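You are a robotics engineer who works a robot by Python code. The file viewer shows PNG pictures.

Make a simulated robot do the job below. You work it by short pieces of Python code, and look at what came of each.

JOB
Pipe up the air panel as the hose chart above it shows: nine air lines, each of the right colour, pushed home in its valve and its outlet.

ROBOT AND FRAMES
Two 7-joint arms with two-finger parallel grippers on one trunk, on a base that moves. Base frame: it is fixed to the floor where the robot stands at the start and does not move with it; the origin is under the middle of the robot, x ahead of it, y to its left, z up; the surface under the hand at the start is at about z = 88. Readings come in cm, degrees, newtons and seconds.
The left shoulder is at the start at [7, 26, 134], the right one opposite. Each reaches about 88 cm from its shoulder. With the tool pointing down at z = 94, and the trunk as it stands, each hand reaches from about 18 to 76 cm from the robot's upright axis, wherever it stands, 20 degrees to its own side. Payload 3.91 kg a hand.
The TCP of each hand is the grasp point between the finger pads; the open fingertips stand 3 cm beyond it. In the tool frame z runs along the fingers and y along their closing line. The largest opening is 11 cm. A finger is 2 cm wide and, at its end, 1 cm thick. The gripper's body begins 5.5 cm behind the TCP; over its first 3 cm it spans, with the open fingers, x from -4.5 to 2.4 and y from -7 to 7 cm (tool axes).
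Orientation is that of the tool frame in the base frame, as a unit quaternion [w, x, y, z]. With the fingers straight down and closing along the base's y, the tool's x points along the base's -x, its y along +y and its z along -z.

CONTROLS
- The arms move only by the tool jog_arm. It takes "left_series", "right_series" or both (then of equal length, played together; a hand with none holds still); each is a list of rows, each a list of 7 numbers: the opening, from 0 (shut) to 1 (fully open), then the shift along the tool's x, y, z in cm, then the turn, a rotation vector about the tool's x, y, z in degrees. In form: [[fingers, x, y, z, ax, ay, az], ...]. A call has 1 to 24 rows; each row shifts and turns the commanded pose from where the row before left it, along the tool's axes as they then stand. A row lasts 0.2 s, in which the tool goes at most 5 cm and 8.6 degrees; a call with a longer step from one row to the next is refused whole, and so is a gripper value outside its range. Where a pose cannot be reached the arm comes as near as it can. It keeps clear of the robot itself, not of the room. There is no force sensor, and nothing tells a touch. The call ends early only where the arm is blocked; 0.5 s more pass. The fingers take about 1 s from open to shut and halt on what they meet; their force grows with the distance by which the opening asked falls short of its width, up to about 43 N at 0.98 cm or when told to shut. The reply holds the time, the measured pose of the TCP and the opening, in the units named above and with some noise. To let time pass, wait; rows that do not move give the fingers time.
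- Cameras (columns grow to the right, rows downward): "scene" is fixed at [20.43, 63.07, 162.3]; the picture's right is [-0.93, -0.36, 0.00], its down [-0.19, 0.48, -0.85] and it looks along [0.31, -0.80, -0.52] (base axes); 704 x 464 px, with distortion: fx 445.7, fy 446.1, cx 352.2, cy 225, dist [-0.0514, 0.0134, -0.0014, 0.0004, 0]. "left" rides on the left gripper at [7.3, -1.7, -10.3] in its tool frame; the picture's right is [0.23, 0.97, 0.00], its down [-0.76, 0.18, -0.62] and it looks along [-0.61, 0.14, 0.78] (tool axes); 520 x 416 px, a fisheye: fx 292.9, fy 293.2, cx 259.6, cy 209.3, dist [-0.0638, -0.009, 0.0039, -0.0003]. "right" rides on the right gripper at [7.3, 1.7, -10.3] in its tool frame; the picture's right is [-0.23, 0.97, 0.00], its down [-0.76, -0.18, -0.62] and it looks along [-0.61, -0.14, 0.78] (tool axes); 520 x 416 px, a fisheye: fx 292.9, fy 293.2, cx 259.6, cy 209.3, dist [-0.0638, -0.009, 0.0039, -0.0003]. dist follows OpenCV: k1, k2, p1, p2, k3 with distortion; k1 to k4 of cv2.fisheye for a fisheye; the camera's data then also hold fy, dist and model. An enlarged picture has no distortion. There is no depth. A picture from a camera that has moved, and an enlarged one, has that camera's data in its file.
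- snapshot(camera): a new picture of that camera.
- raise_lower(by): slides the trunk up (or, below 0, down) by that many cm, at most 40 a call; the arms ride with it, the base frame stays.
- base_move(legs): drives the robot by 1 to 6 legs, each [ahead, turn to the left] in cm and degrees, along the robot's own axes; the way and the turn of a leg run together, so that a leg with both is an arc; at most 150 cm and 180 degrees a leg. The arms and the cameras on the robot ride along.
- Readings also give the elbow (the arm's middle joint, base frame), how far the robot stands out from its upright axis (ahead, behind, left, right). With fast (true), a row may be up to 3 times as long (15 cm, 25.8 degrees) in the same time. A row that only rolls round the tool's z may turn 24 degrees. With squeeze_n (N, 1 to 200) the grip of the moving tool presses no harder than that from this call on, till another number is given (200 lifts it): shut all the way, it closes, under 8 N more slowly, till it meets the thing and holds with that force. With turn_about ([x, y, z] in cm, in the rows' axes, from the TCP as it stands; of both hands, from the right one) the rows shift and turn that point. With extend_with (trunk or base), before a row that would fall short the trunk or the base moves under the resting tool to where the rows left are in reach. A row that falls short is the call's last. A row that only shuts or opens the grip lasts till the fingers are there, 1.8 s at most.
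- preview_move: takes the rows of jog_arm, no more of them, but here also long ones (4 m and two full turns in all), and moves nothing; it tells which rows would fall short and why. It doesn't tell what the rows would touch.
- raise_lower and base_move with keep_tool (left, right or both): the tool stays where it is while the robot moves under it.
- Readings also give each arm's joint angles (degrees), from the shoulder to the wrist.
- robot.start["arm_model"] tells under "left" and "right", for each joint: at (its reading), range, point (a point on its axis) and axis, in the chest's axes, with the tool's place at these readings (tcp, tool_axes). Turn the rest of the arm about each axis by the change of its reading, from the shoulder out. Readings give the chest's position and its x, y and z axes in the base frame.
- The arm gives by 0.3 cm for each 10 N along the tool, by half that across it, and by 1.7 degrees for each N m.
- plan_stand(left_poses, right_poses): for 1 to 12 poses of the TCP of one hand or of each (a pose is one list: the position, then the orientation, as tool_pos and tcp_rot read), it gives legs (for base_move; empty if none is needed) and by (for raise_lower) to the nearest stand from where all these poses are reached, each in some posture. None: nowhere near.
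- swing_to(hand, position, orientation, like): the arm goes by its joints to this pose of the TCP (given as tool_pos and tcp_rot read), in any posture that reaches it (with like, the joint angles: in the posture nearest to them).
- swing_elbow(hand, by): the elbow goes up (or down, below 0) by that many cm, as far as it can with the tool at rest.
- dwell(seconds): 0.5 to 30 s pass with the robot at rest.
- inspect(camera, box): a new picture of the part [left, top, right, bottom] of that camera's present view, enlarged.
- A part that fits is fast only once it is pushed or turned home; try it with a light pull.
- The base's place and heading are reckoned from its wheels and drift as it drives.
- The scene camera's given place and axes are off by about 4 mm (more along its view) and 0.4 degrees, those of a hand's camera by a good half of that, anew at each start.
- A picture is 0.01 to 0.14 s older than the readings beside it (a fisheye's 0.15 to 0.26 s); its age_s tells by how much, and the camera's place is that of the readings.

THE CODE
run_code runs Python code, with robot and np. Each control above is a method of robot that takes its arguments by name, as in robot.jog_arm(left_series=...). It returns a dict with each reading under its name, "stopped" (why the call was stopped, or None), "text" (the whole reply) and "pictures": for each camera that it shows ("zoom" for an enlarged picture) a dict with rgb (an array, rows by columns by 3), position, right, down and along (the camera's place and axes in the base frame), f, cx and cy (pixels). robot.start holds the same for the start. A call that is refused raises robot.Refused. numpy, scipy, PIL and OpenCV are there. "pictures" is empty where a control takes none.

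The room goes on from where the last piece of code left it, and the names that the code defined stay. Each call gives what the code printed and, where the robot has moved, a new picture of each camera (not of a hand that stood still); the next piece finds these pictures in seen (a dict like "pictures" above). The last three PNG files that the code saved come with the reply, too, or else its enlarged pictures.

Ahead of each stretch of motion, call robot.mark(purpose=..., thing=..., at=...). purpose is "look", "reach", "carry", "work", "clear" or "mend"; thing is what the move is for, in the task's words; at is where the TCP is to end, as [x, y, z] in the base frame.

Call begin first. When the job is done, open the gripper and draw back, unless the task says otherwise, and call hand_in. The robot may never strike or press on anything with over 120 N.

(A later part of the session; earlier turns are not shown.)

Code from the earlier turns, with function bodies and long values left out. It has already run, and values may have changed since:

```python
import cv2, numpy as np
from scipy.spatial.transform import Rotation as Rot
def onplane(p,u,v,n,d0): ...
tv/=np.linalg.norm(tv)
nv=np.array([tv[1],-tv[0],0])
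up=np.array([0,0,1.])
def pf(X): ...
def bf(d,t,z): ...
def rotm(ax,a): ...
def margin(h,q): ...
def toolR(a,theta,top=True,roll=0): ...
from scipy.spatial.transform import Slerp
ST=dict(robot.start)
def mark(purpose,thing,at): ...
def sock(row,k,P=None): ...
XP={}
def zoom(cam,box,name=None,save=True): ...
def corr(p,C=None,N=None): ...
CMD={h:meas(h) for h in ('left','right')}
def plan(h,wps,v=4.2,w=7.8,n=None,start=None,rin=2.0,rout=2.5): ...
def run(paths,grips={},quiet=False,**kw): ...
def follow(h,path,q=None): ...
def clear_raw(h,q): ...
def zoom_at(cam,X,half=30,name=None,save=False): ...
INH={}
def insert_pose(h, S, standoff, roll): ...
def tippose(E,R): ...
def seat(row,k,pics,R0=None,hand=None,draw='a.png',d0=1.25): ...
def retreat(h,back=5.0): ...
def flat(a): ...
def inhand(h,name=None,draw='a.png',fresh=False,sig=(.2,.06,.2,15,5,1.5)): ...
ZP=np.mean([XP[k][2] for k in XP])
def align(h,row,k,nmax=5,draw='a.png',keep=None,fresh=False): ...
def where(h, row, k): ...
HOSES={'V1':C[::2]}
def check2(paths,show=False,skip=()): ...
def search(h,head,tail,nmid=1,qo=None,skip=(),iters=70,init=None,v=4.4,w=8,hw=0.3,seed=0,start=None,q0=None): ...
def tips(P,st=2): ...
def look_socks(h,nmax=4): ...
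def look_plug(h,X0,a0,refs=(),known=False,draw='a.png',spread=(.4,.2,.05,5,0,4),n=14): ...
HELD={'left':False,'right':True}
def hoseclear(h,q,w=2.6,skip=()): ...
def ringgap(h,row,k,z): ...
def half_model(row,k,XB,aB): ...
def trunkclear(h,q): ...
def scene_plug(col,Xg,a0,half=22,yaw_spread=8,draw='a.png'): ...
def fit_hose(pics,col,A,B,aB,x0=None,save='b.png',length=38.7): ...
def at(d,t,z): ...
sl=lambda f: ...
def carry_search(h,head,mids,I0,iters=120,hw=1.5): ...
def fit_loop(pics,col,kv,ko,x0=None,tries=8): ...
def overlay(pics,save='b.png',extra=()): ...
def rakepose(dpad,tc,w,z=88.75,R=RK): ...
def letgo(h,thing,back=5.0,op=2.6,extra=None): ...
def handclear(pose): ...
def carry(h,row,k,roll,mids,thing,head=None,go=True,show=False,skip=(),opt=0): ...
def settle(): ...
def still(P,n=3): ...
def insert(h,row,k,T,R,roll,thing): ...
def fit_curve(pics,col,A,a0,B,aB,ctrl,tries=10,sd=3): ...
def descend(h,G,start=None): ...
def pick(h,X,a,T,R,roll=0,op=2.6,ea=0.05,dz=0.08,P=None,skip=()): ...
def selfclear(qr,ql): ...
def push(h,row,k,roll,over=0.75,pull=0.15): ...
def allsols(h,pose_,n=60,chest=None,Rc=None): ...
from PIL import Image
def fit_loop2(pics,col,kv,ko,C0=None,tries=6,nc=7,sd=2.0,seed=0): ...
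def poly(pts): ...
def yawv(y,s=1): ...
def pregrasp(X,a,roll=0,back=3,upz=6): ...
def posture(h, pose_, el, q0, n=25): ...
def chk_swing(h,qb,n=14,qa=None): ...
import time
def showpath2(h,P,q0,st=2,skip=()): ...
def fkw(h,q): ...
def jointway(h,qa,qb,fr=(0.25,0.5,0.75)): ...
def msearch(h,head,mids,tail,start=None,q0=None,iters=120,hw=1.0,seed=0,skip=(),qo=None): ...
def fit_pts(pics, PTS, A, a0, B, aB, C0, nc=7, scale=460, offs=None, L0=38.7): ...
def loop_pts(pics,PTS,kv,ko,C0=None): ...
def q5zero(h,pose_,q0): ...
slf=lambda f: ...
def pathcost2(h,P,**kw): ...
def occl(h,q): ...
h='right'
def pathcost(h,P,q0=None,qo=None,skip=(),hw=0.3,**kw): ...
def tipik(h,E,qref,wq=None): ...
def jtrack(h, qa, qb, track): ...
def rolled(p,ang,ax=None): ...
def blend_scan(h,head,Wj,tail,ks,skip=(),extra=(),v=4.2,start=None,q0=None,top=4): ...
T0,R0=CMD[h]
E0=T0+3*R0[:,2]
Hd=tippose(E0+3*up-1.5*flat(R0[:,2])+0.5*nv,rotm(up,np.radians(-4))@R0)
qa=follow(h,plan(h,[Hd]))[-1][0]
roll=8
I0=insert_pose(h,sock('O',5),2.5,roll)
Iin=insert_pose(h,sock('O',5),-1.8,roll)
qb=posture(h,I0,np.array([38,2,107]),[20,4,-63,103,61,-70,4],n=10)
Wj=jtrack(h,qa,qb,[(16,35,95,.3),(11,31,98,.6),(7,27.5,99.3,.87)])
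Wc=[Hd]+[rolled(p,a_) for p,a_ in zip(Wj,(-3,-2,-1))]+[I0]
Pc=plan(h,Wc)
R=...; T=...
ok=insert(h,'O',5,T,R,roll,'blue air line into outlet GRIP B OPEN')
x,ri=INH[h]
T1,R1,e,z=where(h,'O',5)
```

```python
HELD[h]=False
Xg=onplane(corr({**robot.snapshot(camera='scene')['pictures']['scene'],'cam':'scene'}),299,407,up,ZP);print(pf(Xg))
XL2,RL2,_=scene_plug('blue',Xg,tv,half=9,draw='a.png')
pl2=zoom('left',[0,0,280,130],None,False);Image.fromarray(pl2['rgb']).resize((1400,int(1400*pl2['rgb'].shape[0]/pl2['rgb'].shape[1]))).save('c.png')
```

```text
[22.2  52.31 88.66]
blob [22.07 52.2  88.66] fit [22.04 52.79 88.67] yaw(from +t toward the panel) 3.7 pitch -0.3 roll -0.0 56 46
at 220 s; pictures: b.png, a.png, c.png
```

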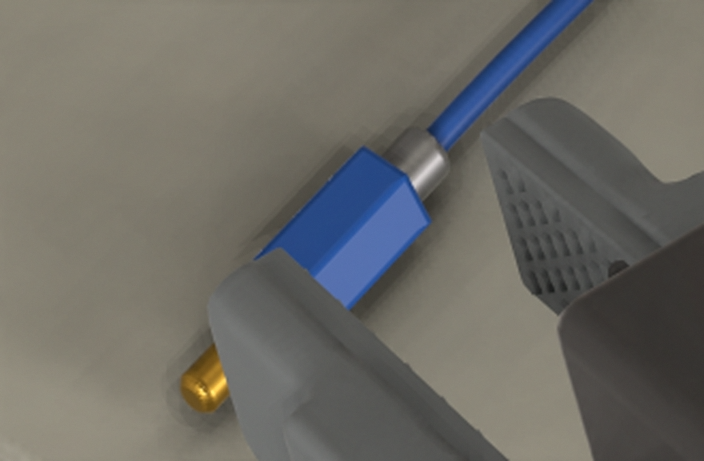

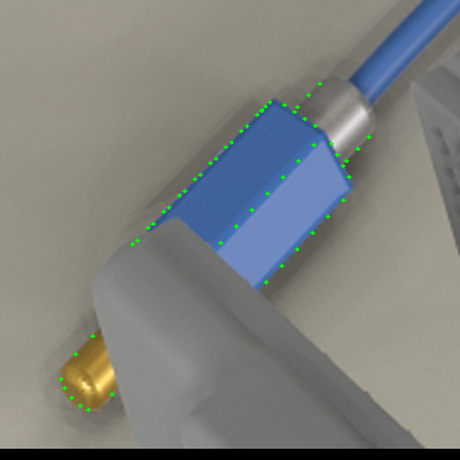

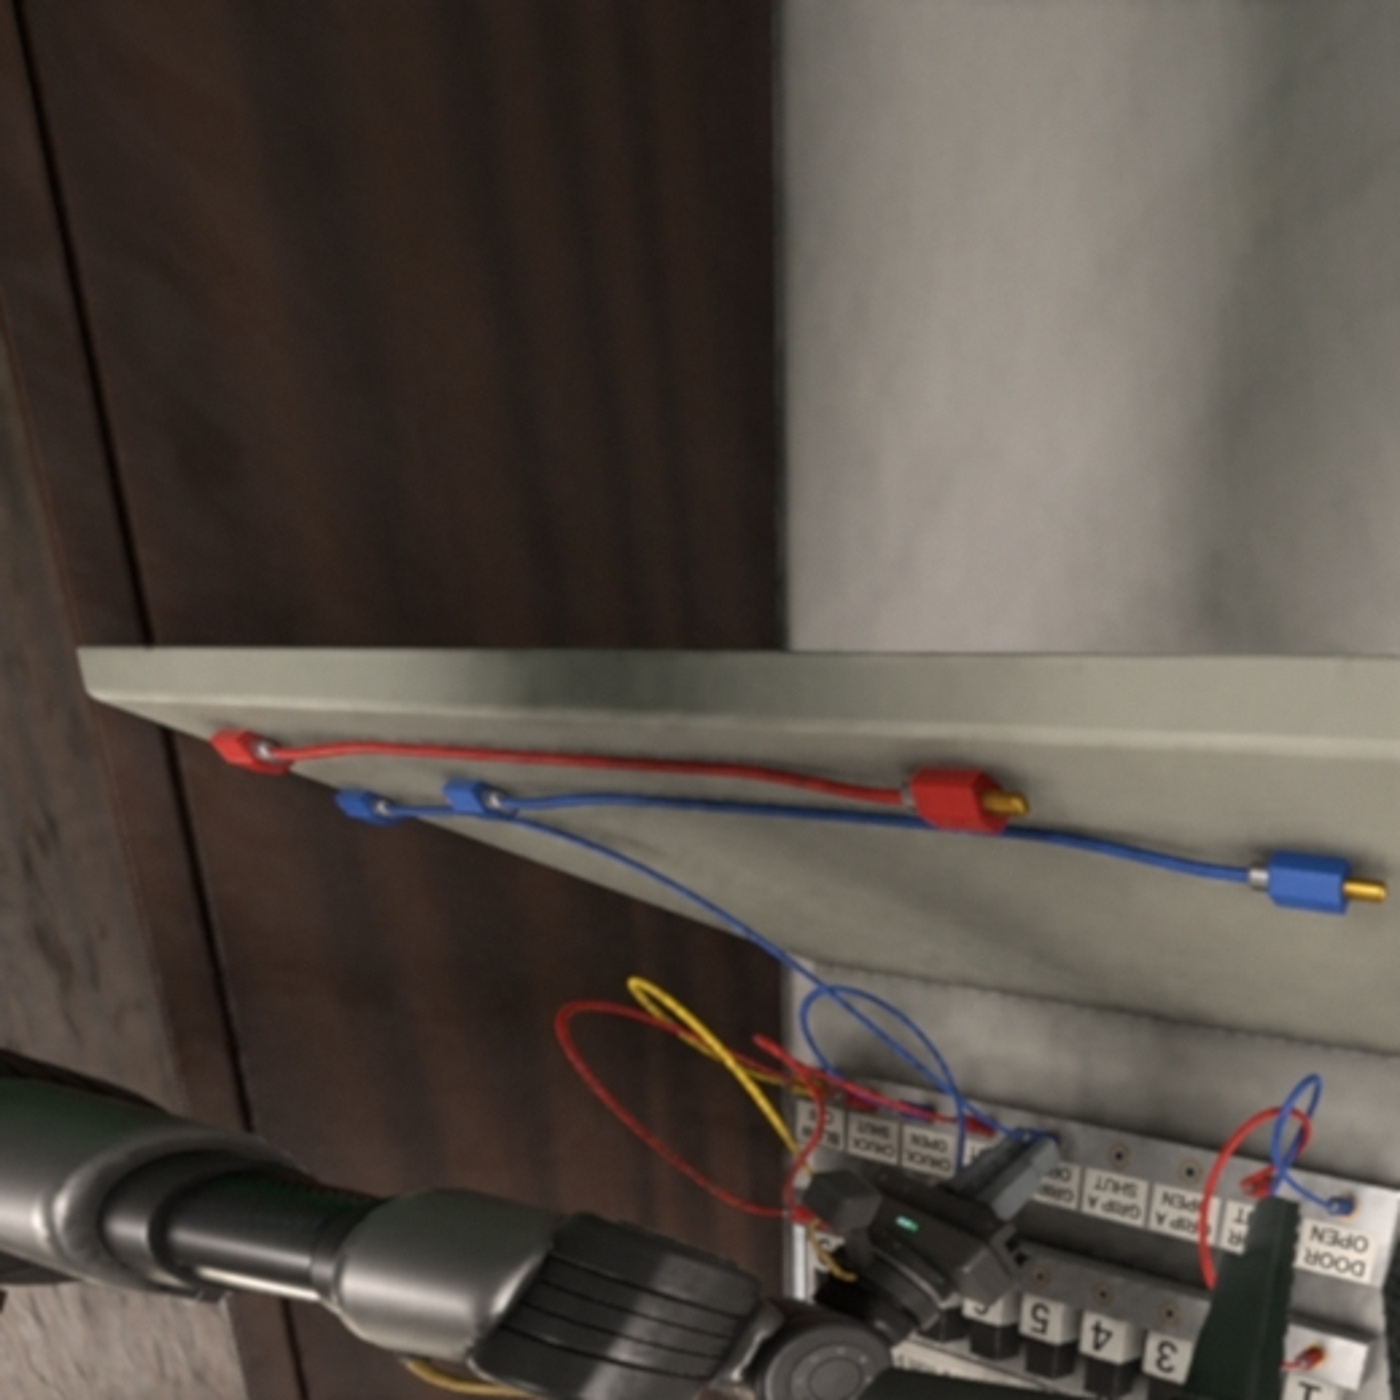

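```python
HOSES['O5']=half_model('O',5,XP['R3'],-tv)
a=yawv(12);PG,G=pregrasp(XL2,a,back=2,upz=5);PG=(PG[0]-0.8*nv,PG[1])
Rt=retreat(h,4.0);Rt=(Rt[0]+0.3*tv,Rt[1]);qa=follow(h,plan(h,[Rt]))[-1][0]
qb=posture(h,PG,np.array([38,10,107]),[16,-5,-45,80,-50,-42,22],n=10);print(qb.round(0),hoseclear(h,qb))
Wj=jtrack(h,qa,qb,[(8.5,29,101.5,.2),(15,36,99.5,.48),(21,44,96.5,.78)])
W=blend_scan(h,[Rt],Wj,[PG],(-9,-6,-3,0,3,6),skip=('V6',))
P=plan(h,W,rin=1.5);qe=showpath2(h,P,None,1);showpath2(h,descend(h,G,PG),qe,2);print(check2({h:P}))
```

```text
[ 18.  -7. -56.  87. -39. -50.  23.] (3.5, 'hand', 'V1@d16')
[(39.9, 6.0, -9.0, -1.0, 16.0, -34.0), (48.1, 6.0, -6.0, -1.0, 17.0, -33.0), (48.7, 3.0, -9.0, -1.0, 17.0, -33.0), (57.5, 3.0, -6.0, -1.0, 17.0, -32.0)]
0 tip [  3.  25. 101.] [ 28.   6. -68. 101.  59. -77.  14.] el [ 33.  -0. 109.] cab 5.0 pan 6.4 sh 14.0 tr 8.0 m 25 e 0.00 (-1.4, 'hand', 'V6@d10')
1 tip [  6.  27. 102.] [ 27.   7. -70. 108.  60. -81.  12.] el [ 33.  -1. 109.] cab 4.6 pan 9.0 sh 14.0 tr 7.6 m 24 e 0.00 (0.9, 'hand', 'V6@d10')
2 tip [  8.  29. 101.] [ 19.   4. -61. 110.  49. -80.   6.] el [ 38.   1. 107.] cab 9.0 pan 10.7 sh 13.8 tr 4.9 m 27 e 0.00 (2.0, 'hand', 'V6@d12')
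3 tip [ 10.  31. 101.] [ 18.   3. -63. 110.  46. -80.   3.] el [ 38.   2. 106.] cab 10.0 pan 12.6 sh 13.9 tr 4.0 m 26 e 0.00 (3.7, 'hand', 'V6@d13')
4 tip [ 12.  33. 100.] [ 20.   3. -69. 110.  45. -81.   2.] el [ 37.   2. 107.] cab 9.2 pan 14.4 sh 13.7 tr 4.1 m 26 e 0.00 (5.6, 'hand', 'V6@d13')
5 tip [ 14.  35. 100.] [ 22.   3. -73. 109.  43. -81.   1.] el [ 37.   2. 107.] cab 9.2 pan 15.8 sh 13.7 tr 4.0 m 26 e 0.00 (7.6, 'hand', 'V6@d14')
6 tip [16. 37. 99.] [ 21.   2. -76. 108.  40. -80.  -2.] el [ 37.   3. 107.] cab 10.0 pan 17.1 sh 13.7 tr 3.6 m 25 e 0.00 (7.5, 'finger', 'V1@d16')
7 tip [18. 40. 98.] [ 20.   1. -77. 106.  36. -77.  -5.] el [ 38.   4. 107.] cab 11.2 pan 18.4 sh 13.9 tr 3.1 m 24 e 0.00 (6.1, 'finger', 'V1@d17')
8 tip [19. 42. 97.] [ 17.  -1. -75. 105.  30. -74.  -8.] el [ 40.   5. 106.] cab 13.0 pan 19.5 sh 13.3 tr 2.6 m 22 e 0.00 (5.6, 'finger', 'V1@d17')
9 tip [21. 44. 96.] [ 11.  -3. -67. 102.  17. -70. -12.] el [ 43.   6. 105.] cab 16.7 pan 20.2 sh 12.3 tr 2.2 m 20 e 0.00 (4.5, 'finger', 'V1@d17')
10 tip [22. 47. 95.] [  4.  -9. -55.  99.  -1. -66. -14.] el [ 47.   9. 105.] cab 21.6 pan 20.3 sh 11.1 tr 1.3 m 14 e 0.00 (3.3, 'finger', 'V1@d17')
11 tip [23. 49. 95.] [ -0. -15. -42.  94. -20. -64. -15.] el [ 49.  13. 106.] cab 23.9 pan 19.9 sh 9.8 tr 0.3 m 8 e 0.00 (3.7, 'finger', 'V1@d16')
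12 tip [23. 50. 94.] [ -1. -19. -35.  90. -30. -63. -15.] el [ 50.  15. 107.] cab 24.3 pan 19.6 sh 8.8 tr -0.5 m 4 e 0.00 (4.0, 'hand', 'V1@d16')
13 tip [23. 51. 94.] [ -1. -21. -32.  87. -34. -63. -15.] el [ 49.  16. 107.] cab 24.4 pan 19.4 sh 8.4 tr -0.8 m 2 e 0.00 (3.5, 'hand', 'V1@d16')
0 tip [23. 51. 93.] [ -0. -20. -33.  86. -33. -61. -15.] el [ 49.  16. 107.] cab 24.3 pan 19.2 sh 7.7 tr -0.8 m 3 e 0.00 (3.0, 'hand', 'V1@d16')
2 tip [22. 53. 90.] [  3. -20. -35.  77. -28. -55. -18.] el [ 47.  16. 107.] cab 23.8 pan 18.4 sh 4.7 tr -1.0 m 3 e 0.00 (1.5, 'hand', 'V1@d17')
4 tip [22. 53. 89.] [  4. -20. -35.  74. -27. -52. -19.] el [ 47.  16. 107.] cab 23.7 pan 18.2 sh 3.4 tr -1.0 m 3 e 0.00 (1.7, 'hand', 'V1@d16')
right 14 rows {'cab': 4.6, 'panel': 6.4, 'shelf': 8.4, 'trunk': -0.8, 'margin': 2.3, 'err': 0.0} hose (-1.4, 'hand', 'V6@d10') row 1 end q [ -1. -21. -32.  87. -34. -63. -15.] elbow [ 49.  16. 107.]
arm to arm 6.8 | every row is in reach
True
at 220 s; pictures: scene
```

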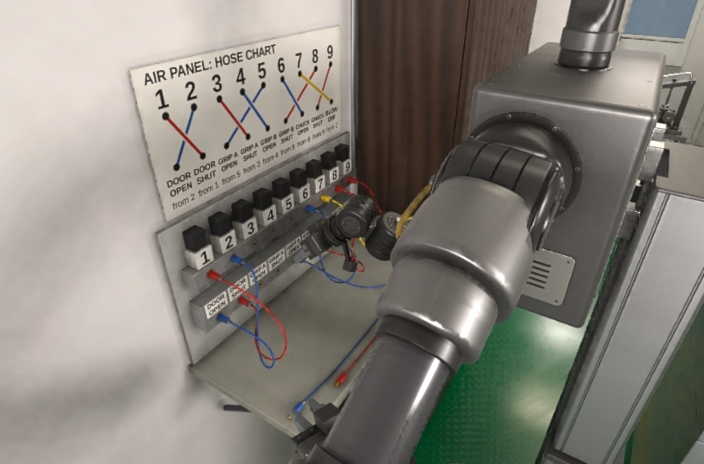

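```python
Rt=retreat(h,3.5);Rt=rolled((Rt[0]+0.3*tv,Rt[1]),3)
qa=follow(h,plan(h,[Rt]))[-1][0];print(qa.round(0),clear_raw(h,qa))
M=[tippose(bf(11,32,101),toolR(yawv(68),40,False,10)),tippose(bf(19,42,97),toolR(yawv(35),42,False,3))]
showpath2(h,plan(h,[Rt]+M+[PG],rin=1.5),None,2)
W=msearch(h,[Rt],M,[PG],iters=150,hw=2,skip=('V6',),seed=4)
P=plan(h,W,rin=1.5);qe=showpath2(h,P,None,1);showpath2(h,descend(h,G,PG),qe,2);print(check2({h:P}))
```

```text
[ 27.   7. -68. 105.  60. -78.  14.] {'cabinet': 4.704466421555929, 'wall': 10.320427913732118, 'panel': 7.220427913732118, 'shelf': 13.959176815371787}
0 tip [  3.  25. 101.] [ 24.   6. -63. 102.  54. -75.  15.] el [ 35.   0. 108.] cab 6.2 pan 6.3 sh 13.7 tr 7.1 m 29 e 0.00 (-1.5, 'hand', 'V6@d10')
2 tip [  8.  29. 101.] [ 17.   7. -63. 111.  43. -70.  13.] el [ 39.  -0. 106.] cab 8.9 pan 11.8 sh 14.1 tr 4.6 m 30 e 0.00 (1.7, 'hand', 'V6@d13')
4 tip [ 12.  34. 100.] [ 10.   6. -57. 112.  18. -65.  17.] el [ 43.   0. 105.] cab 12.6 pan 15.0 sh 13.6 tr 3.4 m 29 e 0.00 (5.0, 'hand', 'V6@d14')
6 tip [16. 38. 99.] [  8.   4. -52. 109.  -5. -62.  21.] el [ 44.   1. 105.] cab 14.3 pan 16.8 sh 12.1 tr 3.3 m 27 e 0.00 (6.9, 'finger', 'V1@d16')
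8 tip [19. 43. 97.] [  9.   0. -51. 103. -23. -59.  23.] el [ 44.   4. 105.] cab 15.0 pan 18.1 sh 10.7 tr 3.5 m 23 e 0.00 (4.8, 'finger', 'V1@d17')
10 tip [22. 48. 95.] [ 13.  -5. -52.  93. -35. -54.  21.] el [ 41.   7. 106.] cab 15.8 pan 19.0 sh 9.2 tr 1.5 m 18 e 0.00 (3.2, 'finger', 'V1@d16')
12 tip [23. 51. 94.] [ 15.  -8. -53.  87. -39. -52.  20.] el [ 40.   9. 107.] cab 16.6 pan 19.4 sh 8.4 tr 0.3 m 15 e 0.00 (3.5, 'hand', 'V1@d16')
search 6.7 [[-2.0, -2.0, 5.0, 8.0, -10.0, -8.0], [2.0, 3.0, 0.0, 6.0, -9.0, 10.0]]
0 tip [  3.  25. 101.] [ 24.   6. -63. 103.  54. -75.  15.] el [ 35.   0. 108.] cab 6.1 pan 6.4 sh 13.7 tr 7.2 m 29 e 0.00 (-1.4, 'hand', 'V6@d10')
1 tip [  5.  27. 103.] [ 22.   7. -64. 108.  51. -71.  14.] el [ 36.  -0. 107.] cab 6.9 pan 9.0 sh 13.7 tr 6.1 m 30 e 0.00 (0.3, 'hand', 'V6@d12')
2 tip [  7.  30. 103.] [ 17.   7. -61. 111.  40. -65.  16.] el [ 39.  -0. 106.] cab 8.8 pan 10.8 sh 14.1 tr 4.8 m 30 e 0.00 (1.8, 'hand', 'V6@d12')
3 tip [  8.  32. 103.] [ 15.   7. -60. 111.  28. -60.  20.] el [ 40.  -1. 106.] cab 9.7 pan 12.3 sh 14.5 tr 4.5 m 30 e 0.00 (3.5, 'hand', 'V6@d13')
4 tip [ 10.  35. 103.] [ 14.   8. -60. 111.  18. -57.  24.] el [ 41.  -1. 106.] cab 9.7 pan 13.3 sh 13.8 tr 4.7 m 31 e 0.00 (5.2, 'hand', 'V6@d13')
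5 tip [ 12.  37. 102.] [ 15.   8. -61. 109.   8. -53.  27.] el [ 41.  -2. 106.] cab 9.4 pan 14.2 sh 12.6 tr 5.1 m 31 e 0.00 (6.7, 'hand', 'V6@d14')
6 tip [ 14.  40. 100.] [ 16.   8. -62. 107.   0. -51.  29.] el [ 40.  -2. 106.] cab 8.9 pan 15.1 sh 11.4 tr 5.4 m 31 e 0.00 (5.3, 'finger', 'V1@d16')
7 tip [16. 42. 99.] [ 17.   8. -63. 104.  -7. -48.  30.] el [ 39.  -1. 106.] cab 8.5 pan 15.9 sh 10.3 tr 5.8 m 31 e 0.00 (3.3, 'finger', 'V1@d16')
8 tip [18. 45. 98.] [ 19.   6. -64. 101. -14. -46.  31.] el [ 38.   0. 107.] cab 8.3 pan 16.8 sh 9.4 tr 6.1 m 29 e 0.00 (2.6, 'finger', 'V1@d17')
9 tip [20. 47. 97.] [ 21.   4. -66.  97. -21. -45.  32.] el [ 37.   2. 107.] cab 8.6 pan 17.7 sh 8.7 tr 5.5 m 27 e 0.00 (1.7, 'finger', 'V1@d17')
10 tip [21. 49. 95.] [ 24.   0. -67.  93. -29. -45.  34.] el [ 35.   4. 108.] cab 9.6 pan 18.6 sh 8.5 tr 4.3 m 23 e 0.00 (2.5, 'finger', 'V1@d16')
11 tip [23. 50. 94.] [ 25.  -3. -67.  89. -34. -46.  35.] el [ 34.   6. 108.] cab 10.8 pan 19.2 sh 8.4 tr 3.5 m 20 e 0.00 (3.9, 'hand', 'V1@d16')
12 tip [23. 51. 94.] [ 26.  -4. -67.  87. -36. -46.  36.] el [ 34.   7. 109.] cab 11.5 pan 19.4 sh 8.4 tr 3.2 m 19 e 0.00 (3.5, 'hand', 'V1@d16')
0 tip [23. 51. 93.] [ 26.  -4. -68.  85. -35. -45.  34.] el [ 34.   7. 109.] cab 11.7 pan 19.2 sh 7.7 tr 3.1 m 19 e 0.00 (3.0, 'hand', 'V1@d16')
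2 tip [22. 53. 90.] [ 26.  -7. -70.  77. -30. -39.  30.] el [ 34.   8. 109.] cab 13.0 pan 18.4 sh 4.7 tr 2.4 m 16 e 0.00 (1.5, 'hand', 'V1@d17')
4 tip [22. 53. 89.] [ 26.  -7. -71.  73. -28. -37.  28.] el [ 34.   9. 109.] cab 13.5 pan 18.2 sh 3.4 tr 2.2 m 16 e 0.00 (1.7, 'hand', 'V1@d16')
right 13 rows {'cab': 6.1, 'panel': 6.4, 'shelf': 8.4, 'trunk': 3.2, 'margin': 19.1, 'err': 0.0} hose (-1.4, 'hand', 'V6@d10') row 1 end q [ 26.  -4. -67.  87. -36. -46.  36.] elbow [ 34.   7. 109.]
arm to arm 6.8 | every row is in reach
True
at 220 s; pictures: scene
```

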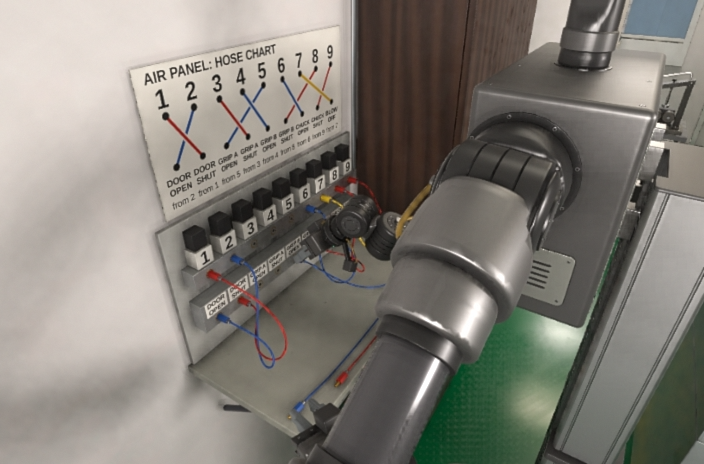

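```python
def mixp(p,q,f=0.5): return (p[0]*(1-f)+q[0]*f,Slerp([0,1],Rot.from_matrix([p[1],q[1]]))(f).as_matrix())
W2=[Rt]+[mixp(a_,b_) for a_,b_ in zip(M,W[1:3])]+[PG];P=plan(h,W2,rin=1.5)
if check2({h:P},skip=('V6',)):
    mark('reach','left plug of the last blue air line, for GRIP A OPEN',PG[0])
    r=run({h:still([CMD[h]]+P)},{h:2.6/11})
    if not r.get('stopped'):
        time.sleep(3.2)
        X,Rp,T,R=look_plug(h,XL2,RL2[:,0],refs=(),known=True)
        Image.fromarray(zoom('scene',[270,170,400,320],None,False)['rgb']).save('b.png')
```

```text
right 13 rows {'cab': 6.2, 'panel': 6.3, 'shelf': 8.4, 'trunk': 1.7, 'margin': 17.5, 'err': 0.0} hose (0.8, 'finger', 'O5@d3') row 1 end q [ 21.  -5. -61.  87. -38. -48.  29.] elbow [ 37.   8. 108.]
arm to arm 6.8 | every row is in reach
right t 224.1 tip [23.1  50.8  93.95] err d,t,z [-0.16 -0.03  0.12] rot [-0.15  0.18  0.08] w 2.64 q [21.9, -5.4, -61.6, 87.0, -38.4, -48.2, 30.1] elbow [ 36.   7. 108.] chest z 141.95
refs 0 1 nu [-0.08  0.01 -0.06 -0.01  0.01  0.01] worst 0.1 | plug [22.04 52.79 88.67] yaw(from +t toward the panel) 3.6 pitch -0.3 roll -0.4 78 66 | tool-cmd [-0.18  0.06  0.02]
at 224 s; pictures: scene, right, a.png, b.png
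```

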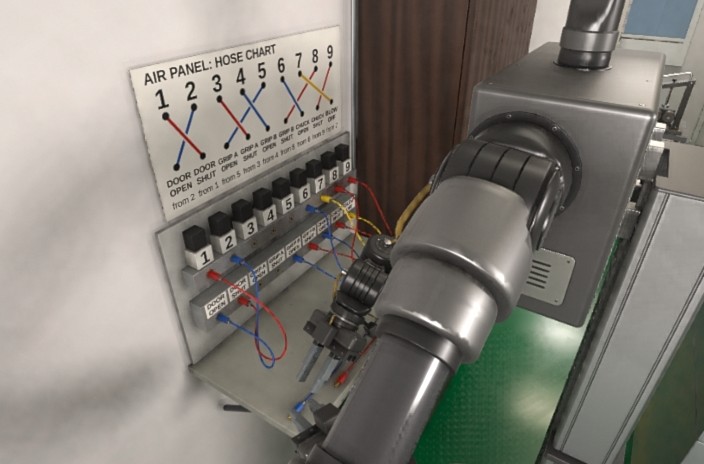

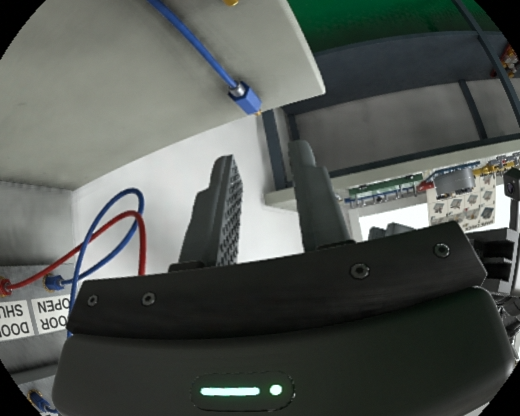

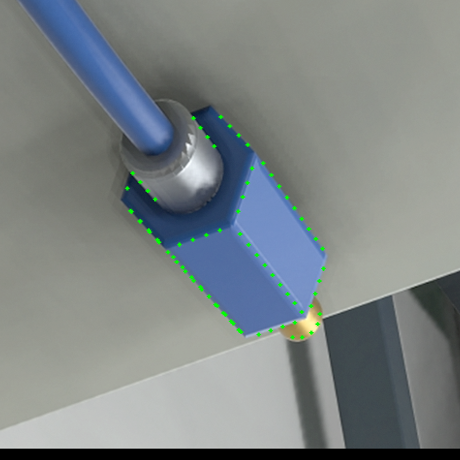

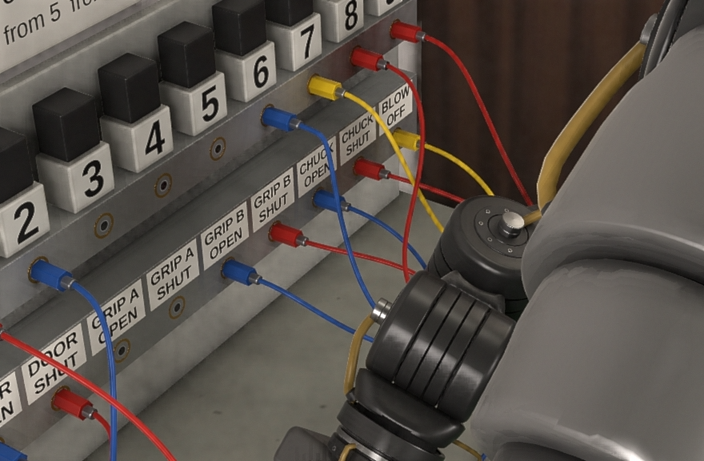

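```python
ok=pick(h,X,yawv(11),T,R,op=2.6);print(ok)
if ok:
    roll=22;I0=insert_pose(h,sock('O',3),2.5,roll);Iin=insert_pose(h,sock('O',3),-1.8,roll)
    T0,R0=CMD[h];E0=T0+3*R0[:,2]
    Hd=tippose(E0+2.5*up-2.5*flat(R0[:,2]),rotm(up,np.radians(-4))@R0)
    M=[tippose(bf(18,43,95),toolR(yawv(40),42,False,6)),tippose(bf(11,38,98.5),toolR(yawv(75),43,False,17))]
    Wc=msearch(h,[Hd],M,[I0],iters=100,hw=2,seed=1)
    Pc=plan(h,Wc);showpath2(h,Pc+[Iin],None,1);print(check2({h:Pc+[Iin]}))
```

```text
right 5 rows {'cab': 13.3, 'panel': 18.3, 'shelf': 3.2, 'trunk': 1.2, 'margin': 14.9, 'err': 0.0} hose (1.6, 'hand', 'V1@d17') row 3 end q [ 23.  -8. -66.  73. -29. -38.  22.] elbow [ 36.   9. 108.]
arm to arm 6.9 | every row is in reach
right t 226.2 tip [22.13 52.79 88.69] err d,t,z [-0.05 -0.01 -0.05] rot [-0.14 -0.   -0.17] w 1.34 q [24.1, -7.7, -67.3, 72.9, -29.1, -37.3, 23.4] elbow [ 35.   9. 109.] chest z 142.11
in hand: centre from fingertip (along,side,up) [-0.19 -0.06  0.04] rot(roll,pitch,yaw) [-2.78  0.34  7.23] 41 40
True
search 6.1 [[1.0, -1.0, 0.0, -9.0, -0.0, 17.0], [3.0, 2.0, 1.0, -8.0, 2.0, 4.0]]
0 tip [22. 52. 90.] [ 23.  -6. -67.  78. -29. -41.  25.] el [ 36.   8. 108.] cab 13.3 pan 18.7 sh 4.4 tr 1.8 m 17 e 0.00 (2.4, 'hand', 'V1@d17')
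1 tip [21. 49. 92.] [ 22.  -3. -63.  87. -31. -47.  31.] el [ 36.   6. 108.] cab 11.7 pan 18.1 sh 6.8 tr 2.9 m 20 e 0.00 (4.1, 'box', 'V1@d16')
2 tip [19. 46. 94.] [ 21.  -1. -59.  91. -33. -52.  36.] el [ 36.   5. 107.] cab 10.9 pan 16.5 sh 8.6 tr 3.5 m 22 e 0.00 (2.8, 'plug', 'V1')
3 tip [18. 45. 95.] [ 20.  -1. -58.  93. -29. -55.  38.] el [ 37.   4. 107.] cab 11.1 pan 15.9 sh 9.5 tr 3.5 m 22 e 0.00 (1.8, 'plug', 'V1')
4 tip [16. 45. 95.] [ 19.  -1. -59.  95. -20. -58.  39.] el [ 38.   4. 107.] cab 11.4 pan 15.8 sh 10.1 tr 3.4 m 22 e 0.00 (2.0, 'plug', 'V1')
5 tip [16. 44. 96.] [ 19.  -1. -63.  96. -10. -60.  39.] el [ 38.   4. 107.] cab 11.6 pan 15.8 sh 10.6 tr 3.3 m 22 e 0.00 (2.0, 'finger', 'V1@d16')
6 tip [15. 44. 96.] [ 20.  -1. -66.  96.   1. -62.  40.] el [ 38.   5. 107.] cab 11.5 pan 15.7 sh 11.1 tr 3.3 m 22 e 0.00 (2.6, 'finger', 'V1@d17')
7 tip [13. 43. 97.] [ 21.  -1. -70.  96.  11. -64.  41.] el [ 37.   5. 107.] cab 11.3 pan 15.3 sh 11.6 tr 3.3 m 22 e 0.00 (3.5, 'finger', 'V1@d16')
8 tip [12. 42. 97.] [ 22.  -1. -72.  95.  20. -65.  43.] el [ 36.   5. 107.] cab 11.1 pan 14.3 sh 12.1 tr 3.3 m 22 e 0.00 (3.5, 'plug', 'V1')
9 tip [10. 41. 98.] [ 23.  -1. -72.  95.  26. -65.  45.] el [ 36.   5. 108.] cab 11.0 pan 13.0 sh 12.6 tr 3.4 m 22 e 0.00 (3.1, 'plug', 'V1')
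10 tip [ 9. 40. 98.] [ 23.  -2. -72.  94.  31. -65.  47.] el [ 36.   5. 108.] cab 11.0 pan 11.5 sh 13.2 tr 3.3 m 21 e 0.00 (3.1, 'plug', 'V1')
11 tip [ 7. 39. 99.] [ 24.  -2. -70.  92.  35. -65.  49.] el [ 35.   6. 108.] cab 11.1 pan 9.9 sh 13.6 tr 3.3 m 21 e 0.00 (3.7, 'finger', 'V1@d5')
12 tip [ 5. 38. 99.] [ 24.  -3. -69.  92.  38. -65.  51.] el [ 35.   6. 108.] cab 11.3 pan 8.9 sh 13.8 tr 3.2 m 20 e 0.00 (3.9, 'finger', 'V1@d4')
13 tip [ 5. 37. 99.] [ 24.  -3. -68.  91.  39. -65.  52.] el [ 35.   6. 108.] cab 11.3 pan 8.4 sh 13.9 tr 3.1 m 20 e 0.00 (4.1, 'finger', 'V1@d4')
14 tip [ 0. 37. 99.] [ 25.  -5. -59.  85.  27. -61.  54.] el [ 34.   8. 109.] cab 12.3 pan 4.1 sh 13.9 tr 2.7 m 18 e 0.00 (4.4, 'finger', 'V1@d3')
right 15 rows {'cab': 10.9, 'panel': 4.1, 'shelf': 4.4, 'trunk': 1.8, 'margin': 17.3, 'err': 0.0} hose (1.8, 'plug', 'V1') row 4 end q [ 25.  -5. -59.  85.  27. -61.  54.] elbow [ 34.   8. 109.]
arm to arm 8.8 | every row is in reach
True
at 226 s; pictures: scene, right, a.png
```

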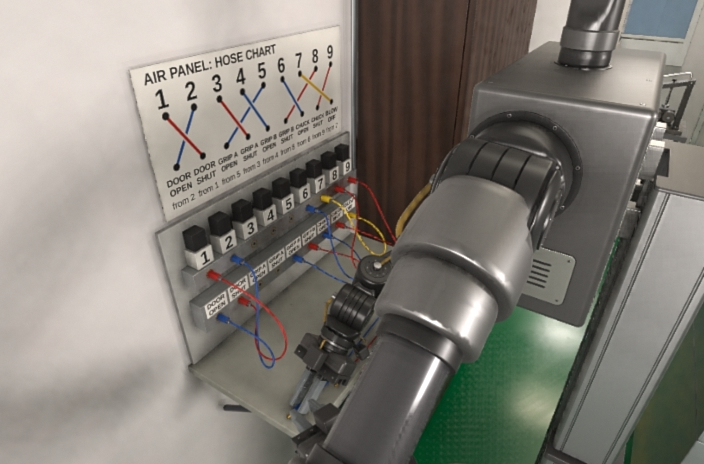

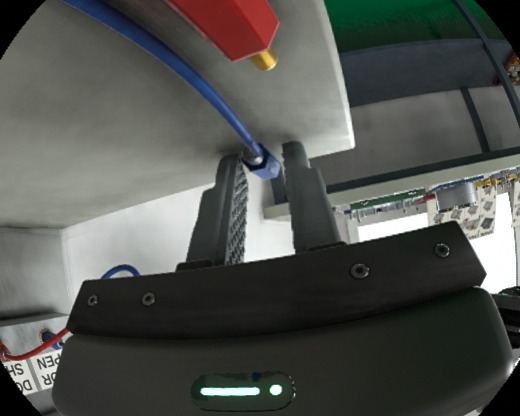

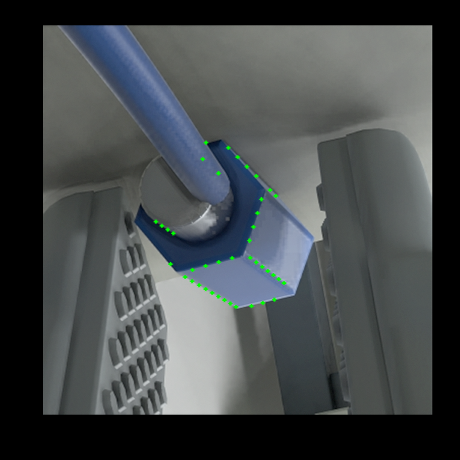

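```python
r=robot.snapshot(camera='right');print(r['text'][:900]);print(r['pictures']['right'].get('age_s'))
z=zoom('right',[200,100,330,230],None,False);Image.fromarray(z['rgb']).resize((800,800)).save('a.png')
Image.fromarray(zoom_at('scene',XL2,22)['rgb']).save('b.png')
```

```text
taken
0.249
at 226 s; pictures: a.png, b.png
```

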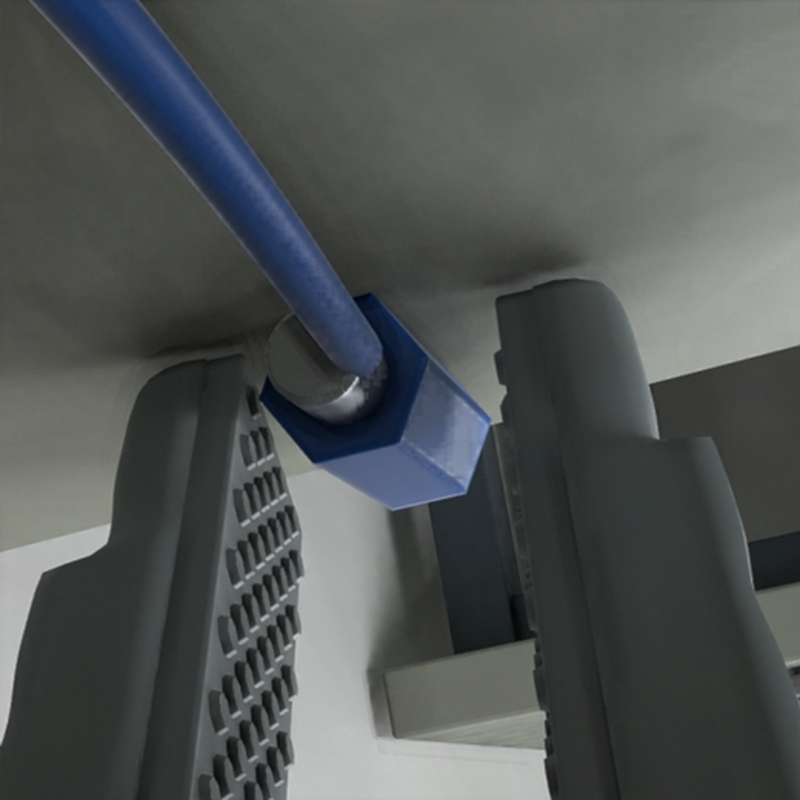

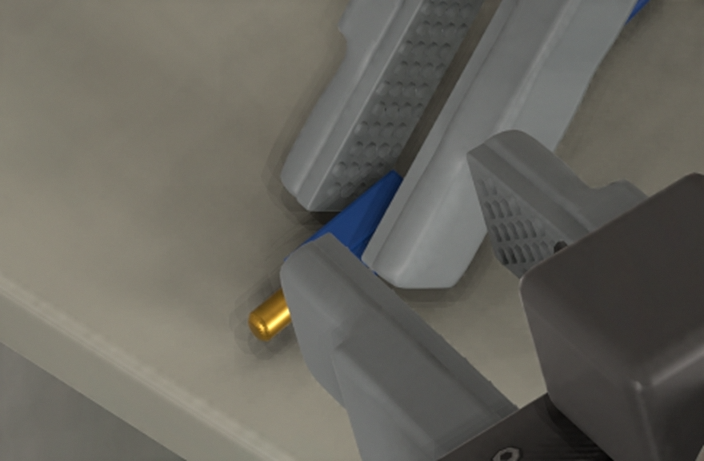

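```python
settle();print(ST['right_width'])
p,Xh,Rp=inhand(h,fresh=True,sig=(.25,.06,.2,15,5,3))
roll=22;I0=insert_pose(h,sock('O',3),2.5,roll);Iin=insert_pose(h,sock('O',3),-1.8,roll)
Wc2=[Hd,(Wc[1][0]-1.2*tv-0.5*nv,Wc[1][1]),(Wc[2][0]-1.5*tv,Wc[2][1]),I0]
Pc=plan(h,Wc2);showpath2(h,Pc+[Iin],None,2);print(check2({h:Pc+[Iin]}))
```

```text
1.34
in hand: centre from fingertip (along,side,up) [-0.02  0.01  0.02] rot(roll,pitch,yaw) [-1.27  1.1  -0.54] 43 40
0 tip [22. 52. 90.] [ 23.  -6. -67.  78. -29. -41.  25.] el [ 36.   8. 108.] cab 13.3 pan 18.7 sh 4.4 tr 1.8 m 17 e 0.00 (2.4, 'hand', 'V1@d17')
2 tip [20. 46. 94.] [ 21.   0. -59.  92. -34. -51.  37.] el [ 37.   4. 107.] cab 10.4 pan 17.0 sh 8.5 tr 3.9 m 23 e 0.00 (3.3, 'plug', 'V1')
4 tip [17. 44. 95.] [ 18.   1. -58.  97. -23. -58.  40.] el [ 38.   3. 107.] cab 10.8 pan 16.1 sh 10.0 tr 4.1 m 24 e 0.00 (3.1, 'plug', 'V1')
6 tip [15. 43. 96.] [ 19.   1. -65.  98.  -2. -62.  39.] el [ 38.   3. 107.] cab 10.9 pan 15.9 sh 11.0 tr 4.1 m 24 e 0.00 (3.6, 'finger', 'V1@d17')
8 tip [12. 41. 97.] [ 22.   1. -72.  97.  20. -65.  41.] el [ 36.   4. 107.] cab 10.0 pan 14.4 sh 12.0 tr 4.1 m 24 e 0.00 (4.2, 'plug', 'V1')
10 tip [ 7. 39. 98.] [ 26.  -0. -74.  94.  34. -66.  45.] el [ 34.   4. 108.] cab 9.4 pan 10.7 sh 12.9 tr 4.5 m 23 e 0.00 (4.0, 'finger', 'V1@d5')
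12 tip [ 5. 37. 99.] [ 27.  -1. -74.  91.  39. -66.  47.] el [ 33.   5. 109.] cab 9.5 pan 8.7 sh 13.4 tr 4.6 m 22 e 0.00 (4.3, 'finger', 'V1@d4')
13 tip [ 1. 37. 99.] [ 27.  -3. -64.  85.  27. -62.  49.] el [ 33.   6. 109.] cab 10.6 pan 4.4 sh 13.4 tr 4.1 m 20 e 0.00 (4.3, 'finger', 'V1@d3')
right 14 rows {'cab': 9.4, 'panel': 4.4, 'shelf': 4.4, 'trunk': 1.8, 'margin': 17.3, 'err': 0.0} hose (2.4, 'hand', 'V1@d17') row 1 end q [ 27.  -3. -64.  85.  27. -62.  49.] elbow [ 33.   6. 109.]
arm to arm 8.9 | every row is in reach
True
at 227 s; pictures: scene, a.png
```

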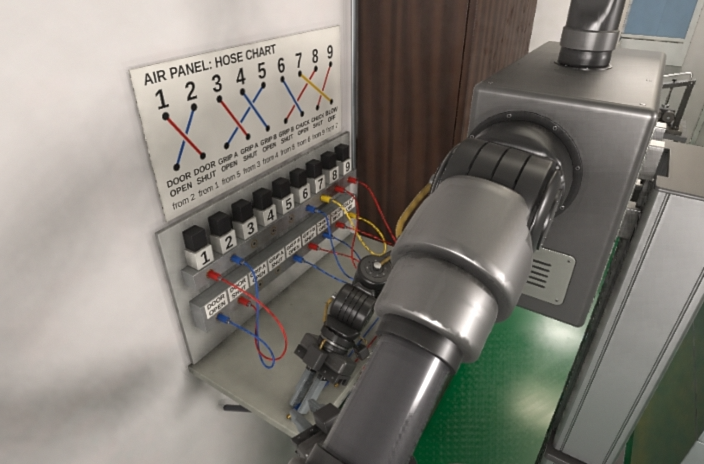

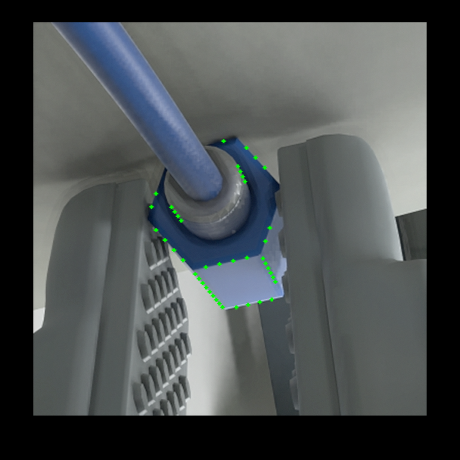

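```python
Wc2=[Hd,tippose(bf(16.5,43.3,95.5),toolR(yawv(30),44,False,3)),tippose(bf(9.5,38.5,98.3),toolR(yawv(62),44,False,15)),I0]
Pc=plan(h,Wc2);showpath2(h,Pc+[Iin],None,2)
F=follow(h,Pc+[Iin]);okc=min(clear_raw(h,q)['cabinet'] for q,_ in F)>6.5 and min(margin(h,q) for q,_ in F)>8
if check2({h:Pc+[Iin]}) and okc:
    mark('carry','blue air line to outlet GRIP A OPEN',I0[0]);r=run({h:still(Pc)})
    if not r.get('stopped'):
        time.sleep(3.2);T,R,e=align(h,'O',3)
```

```text
0 tip [22. 52. 90.] [ 23.  -6. -67.  78. -29. -41.  25.] el [ 36.   8. 108.] cab 13.3 pan 18.7 sh 4.4 tr 1.8 m 17 e 0.00 (2.4, 'hand', 'V1@d17')
2 tip [19. 46. 94.] [ 21.   1. -60.  92. -30. -50.  34.] el [ 37.   4. 107.] cab 10.1 pan 16.5 sh 8.2 tr 4.2 m 24 e 0.00 (2.4, 'plug', 'V1')
4 tip [15. 42. 96.] [ 19.   3. -55.  98. -26. -55.  40.] el [ 38.   2. 107.] cab 9.4 pan 13.9 sh 10.4 tr 5.1 m 26 e 0.00 (4.2, 'finger', 'V1@d17')
6 tip [11. 40. 98.] [ 18.   3. -53.  99. -15. -59.  43.] el [ 38.   2. 107.] cab 10.0 pan 12.4 sh 11.8 tr 5.0 m 26 e 0.00 (4.4, 'plug', 'V1')
8 tip [ 9. 38. 98.] [ 19.   2. -58.  99.   5. -62.  43.] el [ 38.   3. 107.] cab 10.0 pan 11.0 sh 12.7 tr 4.7 m 25 e 0.00 (4.1, 'plug', 'V1')
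10 tip [ 6. 38. 99.] [ 23.   0. -68.  95.  30. -64.  43.] el [ 35.   4. 108.] cab 9.7 pan 9.5 sh 13.2 tr 4.2 m 23 e 0.00 (4.5, 'finger', 'V1@d4')
12 tip [ 5. 37. 99.] [ 26.  -2. -72.  91.  40. -65.  43.] el [ 34.   5. 109.] cab 10.3 pan 8.7 sh 13.4 tr 3.9 m 21 e 0.00 (4.3, 'finger', 'V1@d4')
13 tip [ 1. 37. 99.] [ 26.  -4. -63.  85.  28. -61.  46.] el [ 34.   7. 109.] cab 11.3 pan 4.4 sh 13.4 tr 3.5 m 19 e 0.00 (4.3, 'finger', 'V1@d3')
right 14 rows {'cab': 9.4, 'panel': 4.4, 'shelf': 4.4, 'trunk': 1.8, 'margin': 17.3, 'err': 0.0} hose (2.4, 'hand', 'V1@d17') row 1 end q [ 26.  -4. -63.  85.  28. -61.  46.] elbow [ 34.   7. 109.]
arm to arm 8.9 | every row is in reach
right t 230.0 tip [ 4.91 37.24 99.  ] err d,t,z [-0.01  0.02  0.03] rot [ 0.07  0.05 -0.26] w 1.34 q [26.8, -1.5, -72.9, 91.3, 40.4, -65.9, 44.1] elbow [ 34.   5. 109.] chest z 142.01
in hand: centre from fingertip (along,side,up) [0.01 0.01 0.02] rot(roll,pitch,yaw) [-1.18  1.17 -0.21] 42 42
['target n=26 off(-0.06,-0.06)'] nu [-0.02 -0.05 -0.06  0.    0.01 -0.01] worst 0.0
tip-socket (d,t,z) [ 2.45 -0.05 -0.06] axis err (t,z) deg [0.36 0.02]
at 230 s; pictures: scene, right, a.png
```

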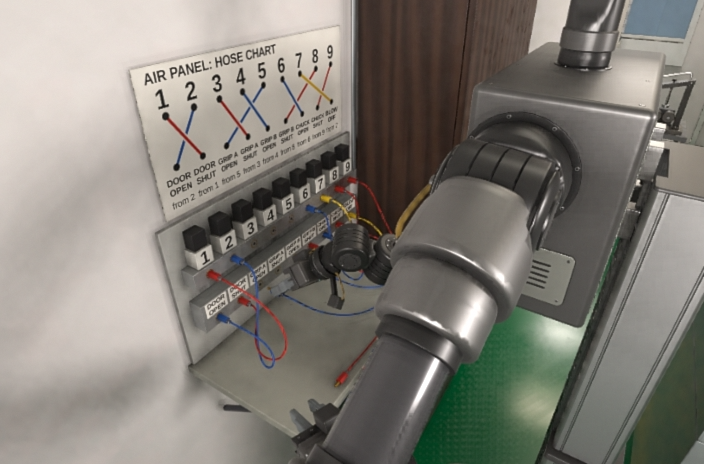

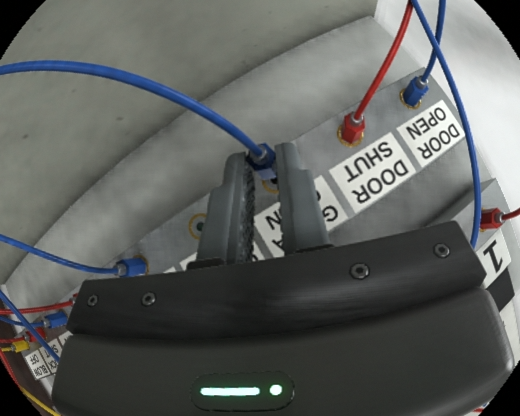

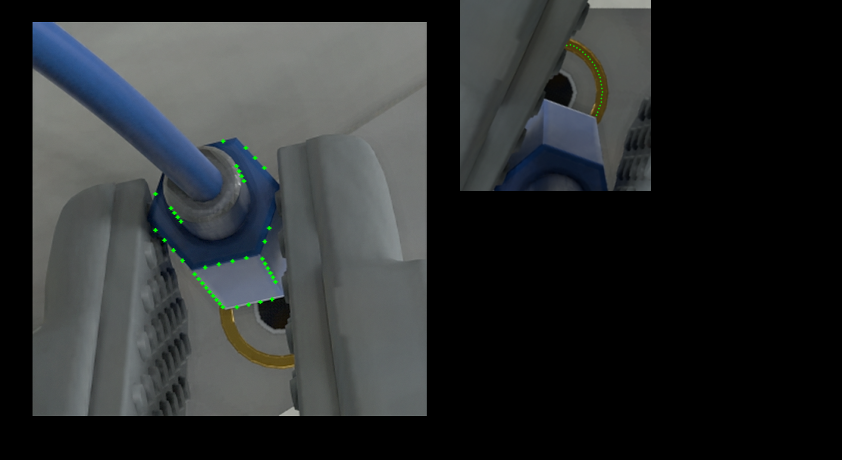

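```python
ok=insert(h,'O',3,T,R,roll,'blue air line into outlet GRIP A OPEN');print(ok)
time.sleep(2)
x,ri=INH[h];T1,R1,e,z=where(h,'O',3)
seat('O',3,[zoom_at('scene',sock('O',3)-nv*1.5,12)],R0=R1@ri,hand=(T1,R1,ST[h+'_width']+0.14),draw='b.png');
```

```text
right t 231.7 tip [ 2.12 37.27 98.97] err d,t,z [ 0.15 -0.01 -0.05] rot [ 0.25  0.16 -0.13] w 1.34 q [26.2, -3.2, -65.9, 87.6, 32.4, -63.3, 45.8] elbow [ 34.   6. 108.] chest z 141.95
  tip-socket if no slip [-0.31  0.02 -0.02] from 2 sockets
right t 233.6 tip [ 1.33 37.27 98.95] err d,t,z [-0.05 -0.02 -0.12] rot [-0.07  0.16 -0.09] w 1.34 q [26.0, -3.8, -63.5, 86.6, 29.9, -62.3, 45.9] elbow [ 34.   7. 109.] chest z 142.02
  tip-socket if no slip [-1.22  0.02 -0.03] from 2 sockets
  slip along -0.05 40 39 gap 0.08 gap by ring (0.17, 32)
True
  tip-socket if no slip [-1.22  0.02 -0.03] from 2 sockets
O 3 gap of hex to face -0.051 off [ 0.03 -0.02] 18 15 0.02
at 234 s; pictures: scene, right, a.png, b.png
```

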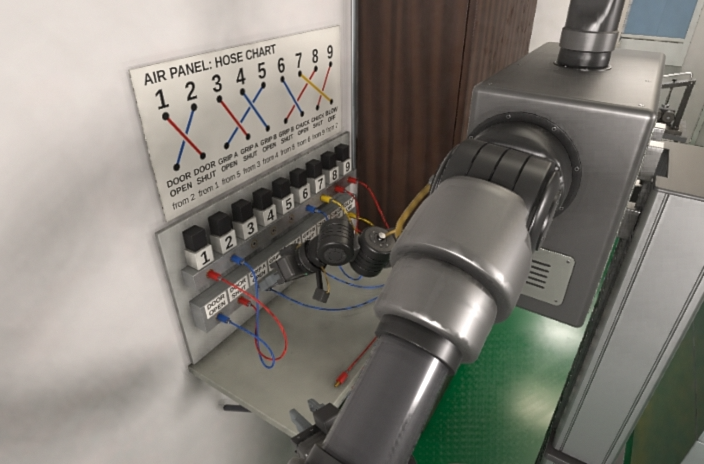

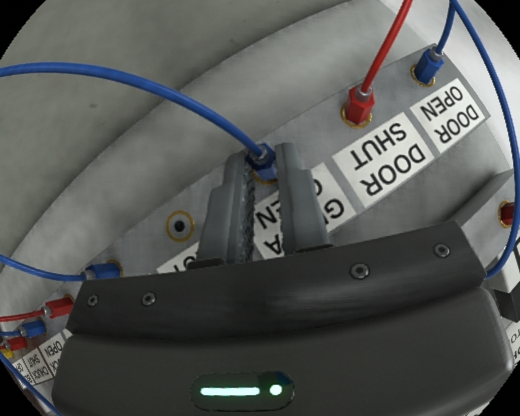

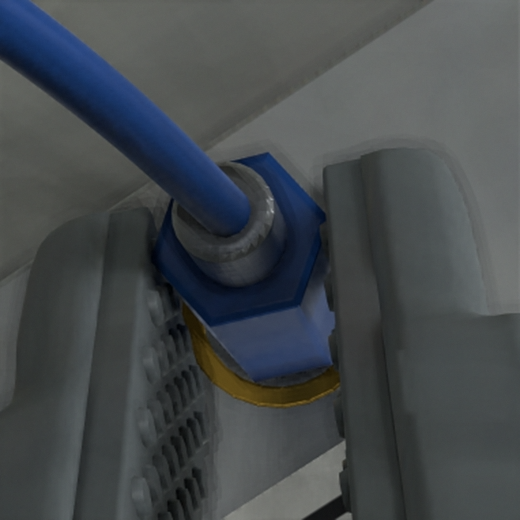

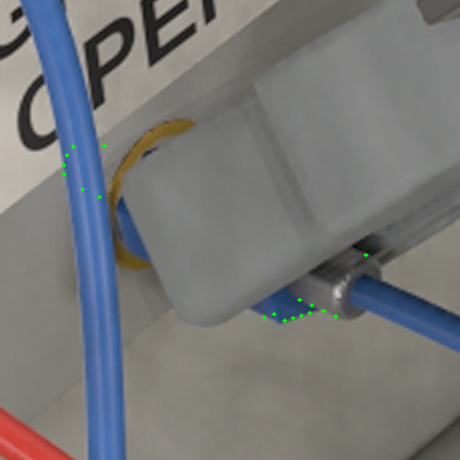

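```python
HELD[h]=False
XL1,RL1,_=scene_plug('red',XP['L1'],tv,half=9,draw=None)
ps=zoom('scene',[250,220,410,400],None,False)
pl2=zoom_at('left',bf(18,18,92),95);pics=[ps,pl2]
HOSES['O3']=half_model('O',3,bf(22.1,10,ZP),-tv)
overlay(pics)
Image.fromarray(cv2.resize(zoom_at('left',bf(22,4,89),30)['rgb'],(800,800))).save('a.png')
```

```text
blob [25.15 41.86 88.66] fit [25.14 42.03 88.61] yaw(from +t toward the panel) -0.5 pitch 1.3 roll 3.7 85 74
at 234 s; pictures: b.png, a.png
```

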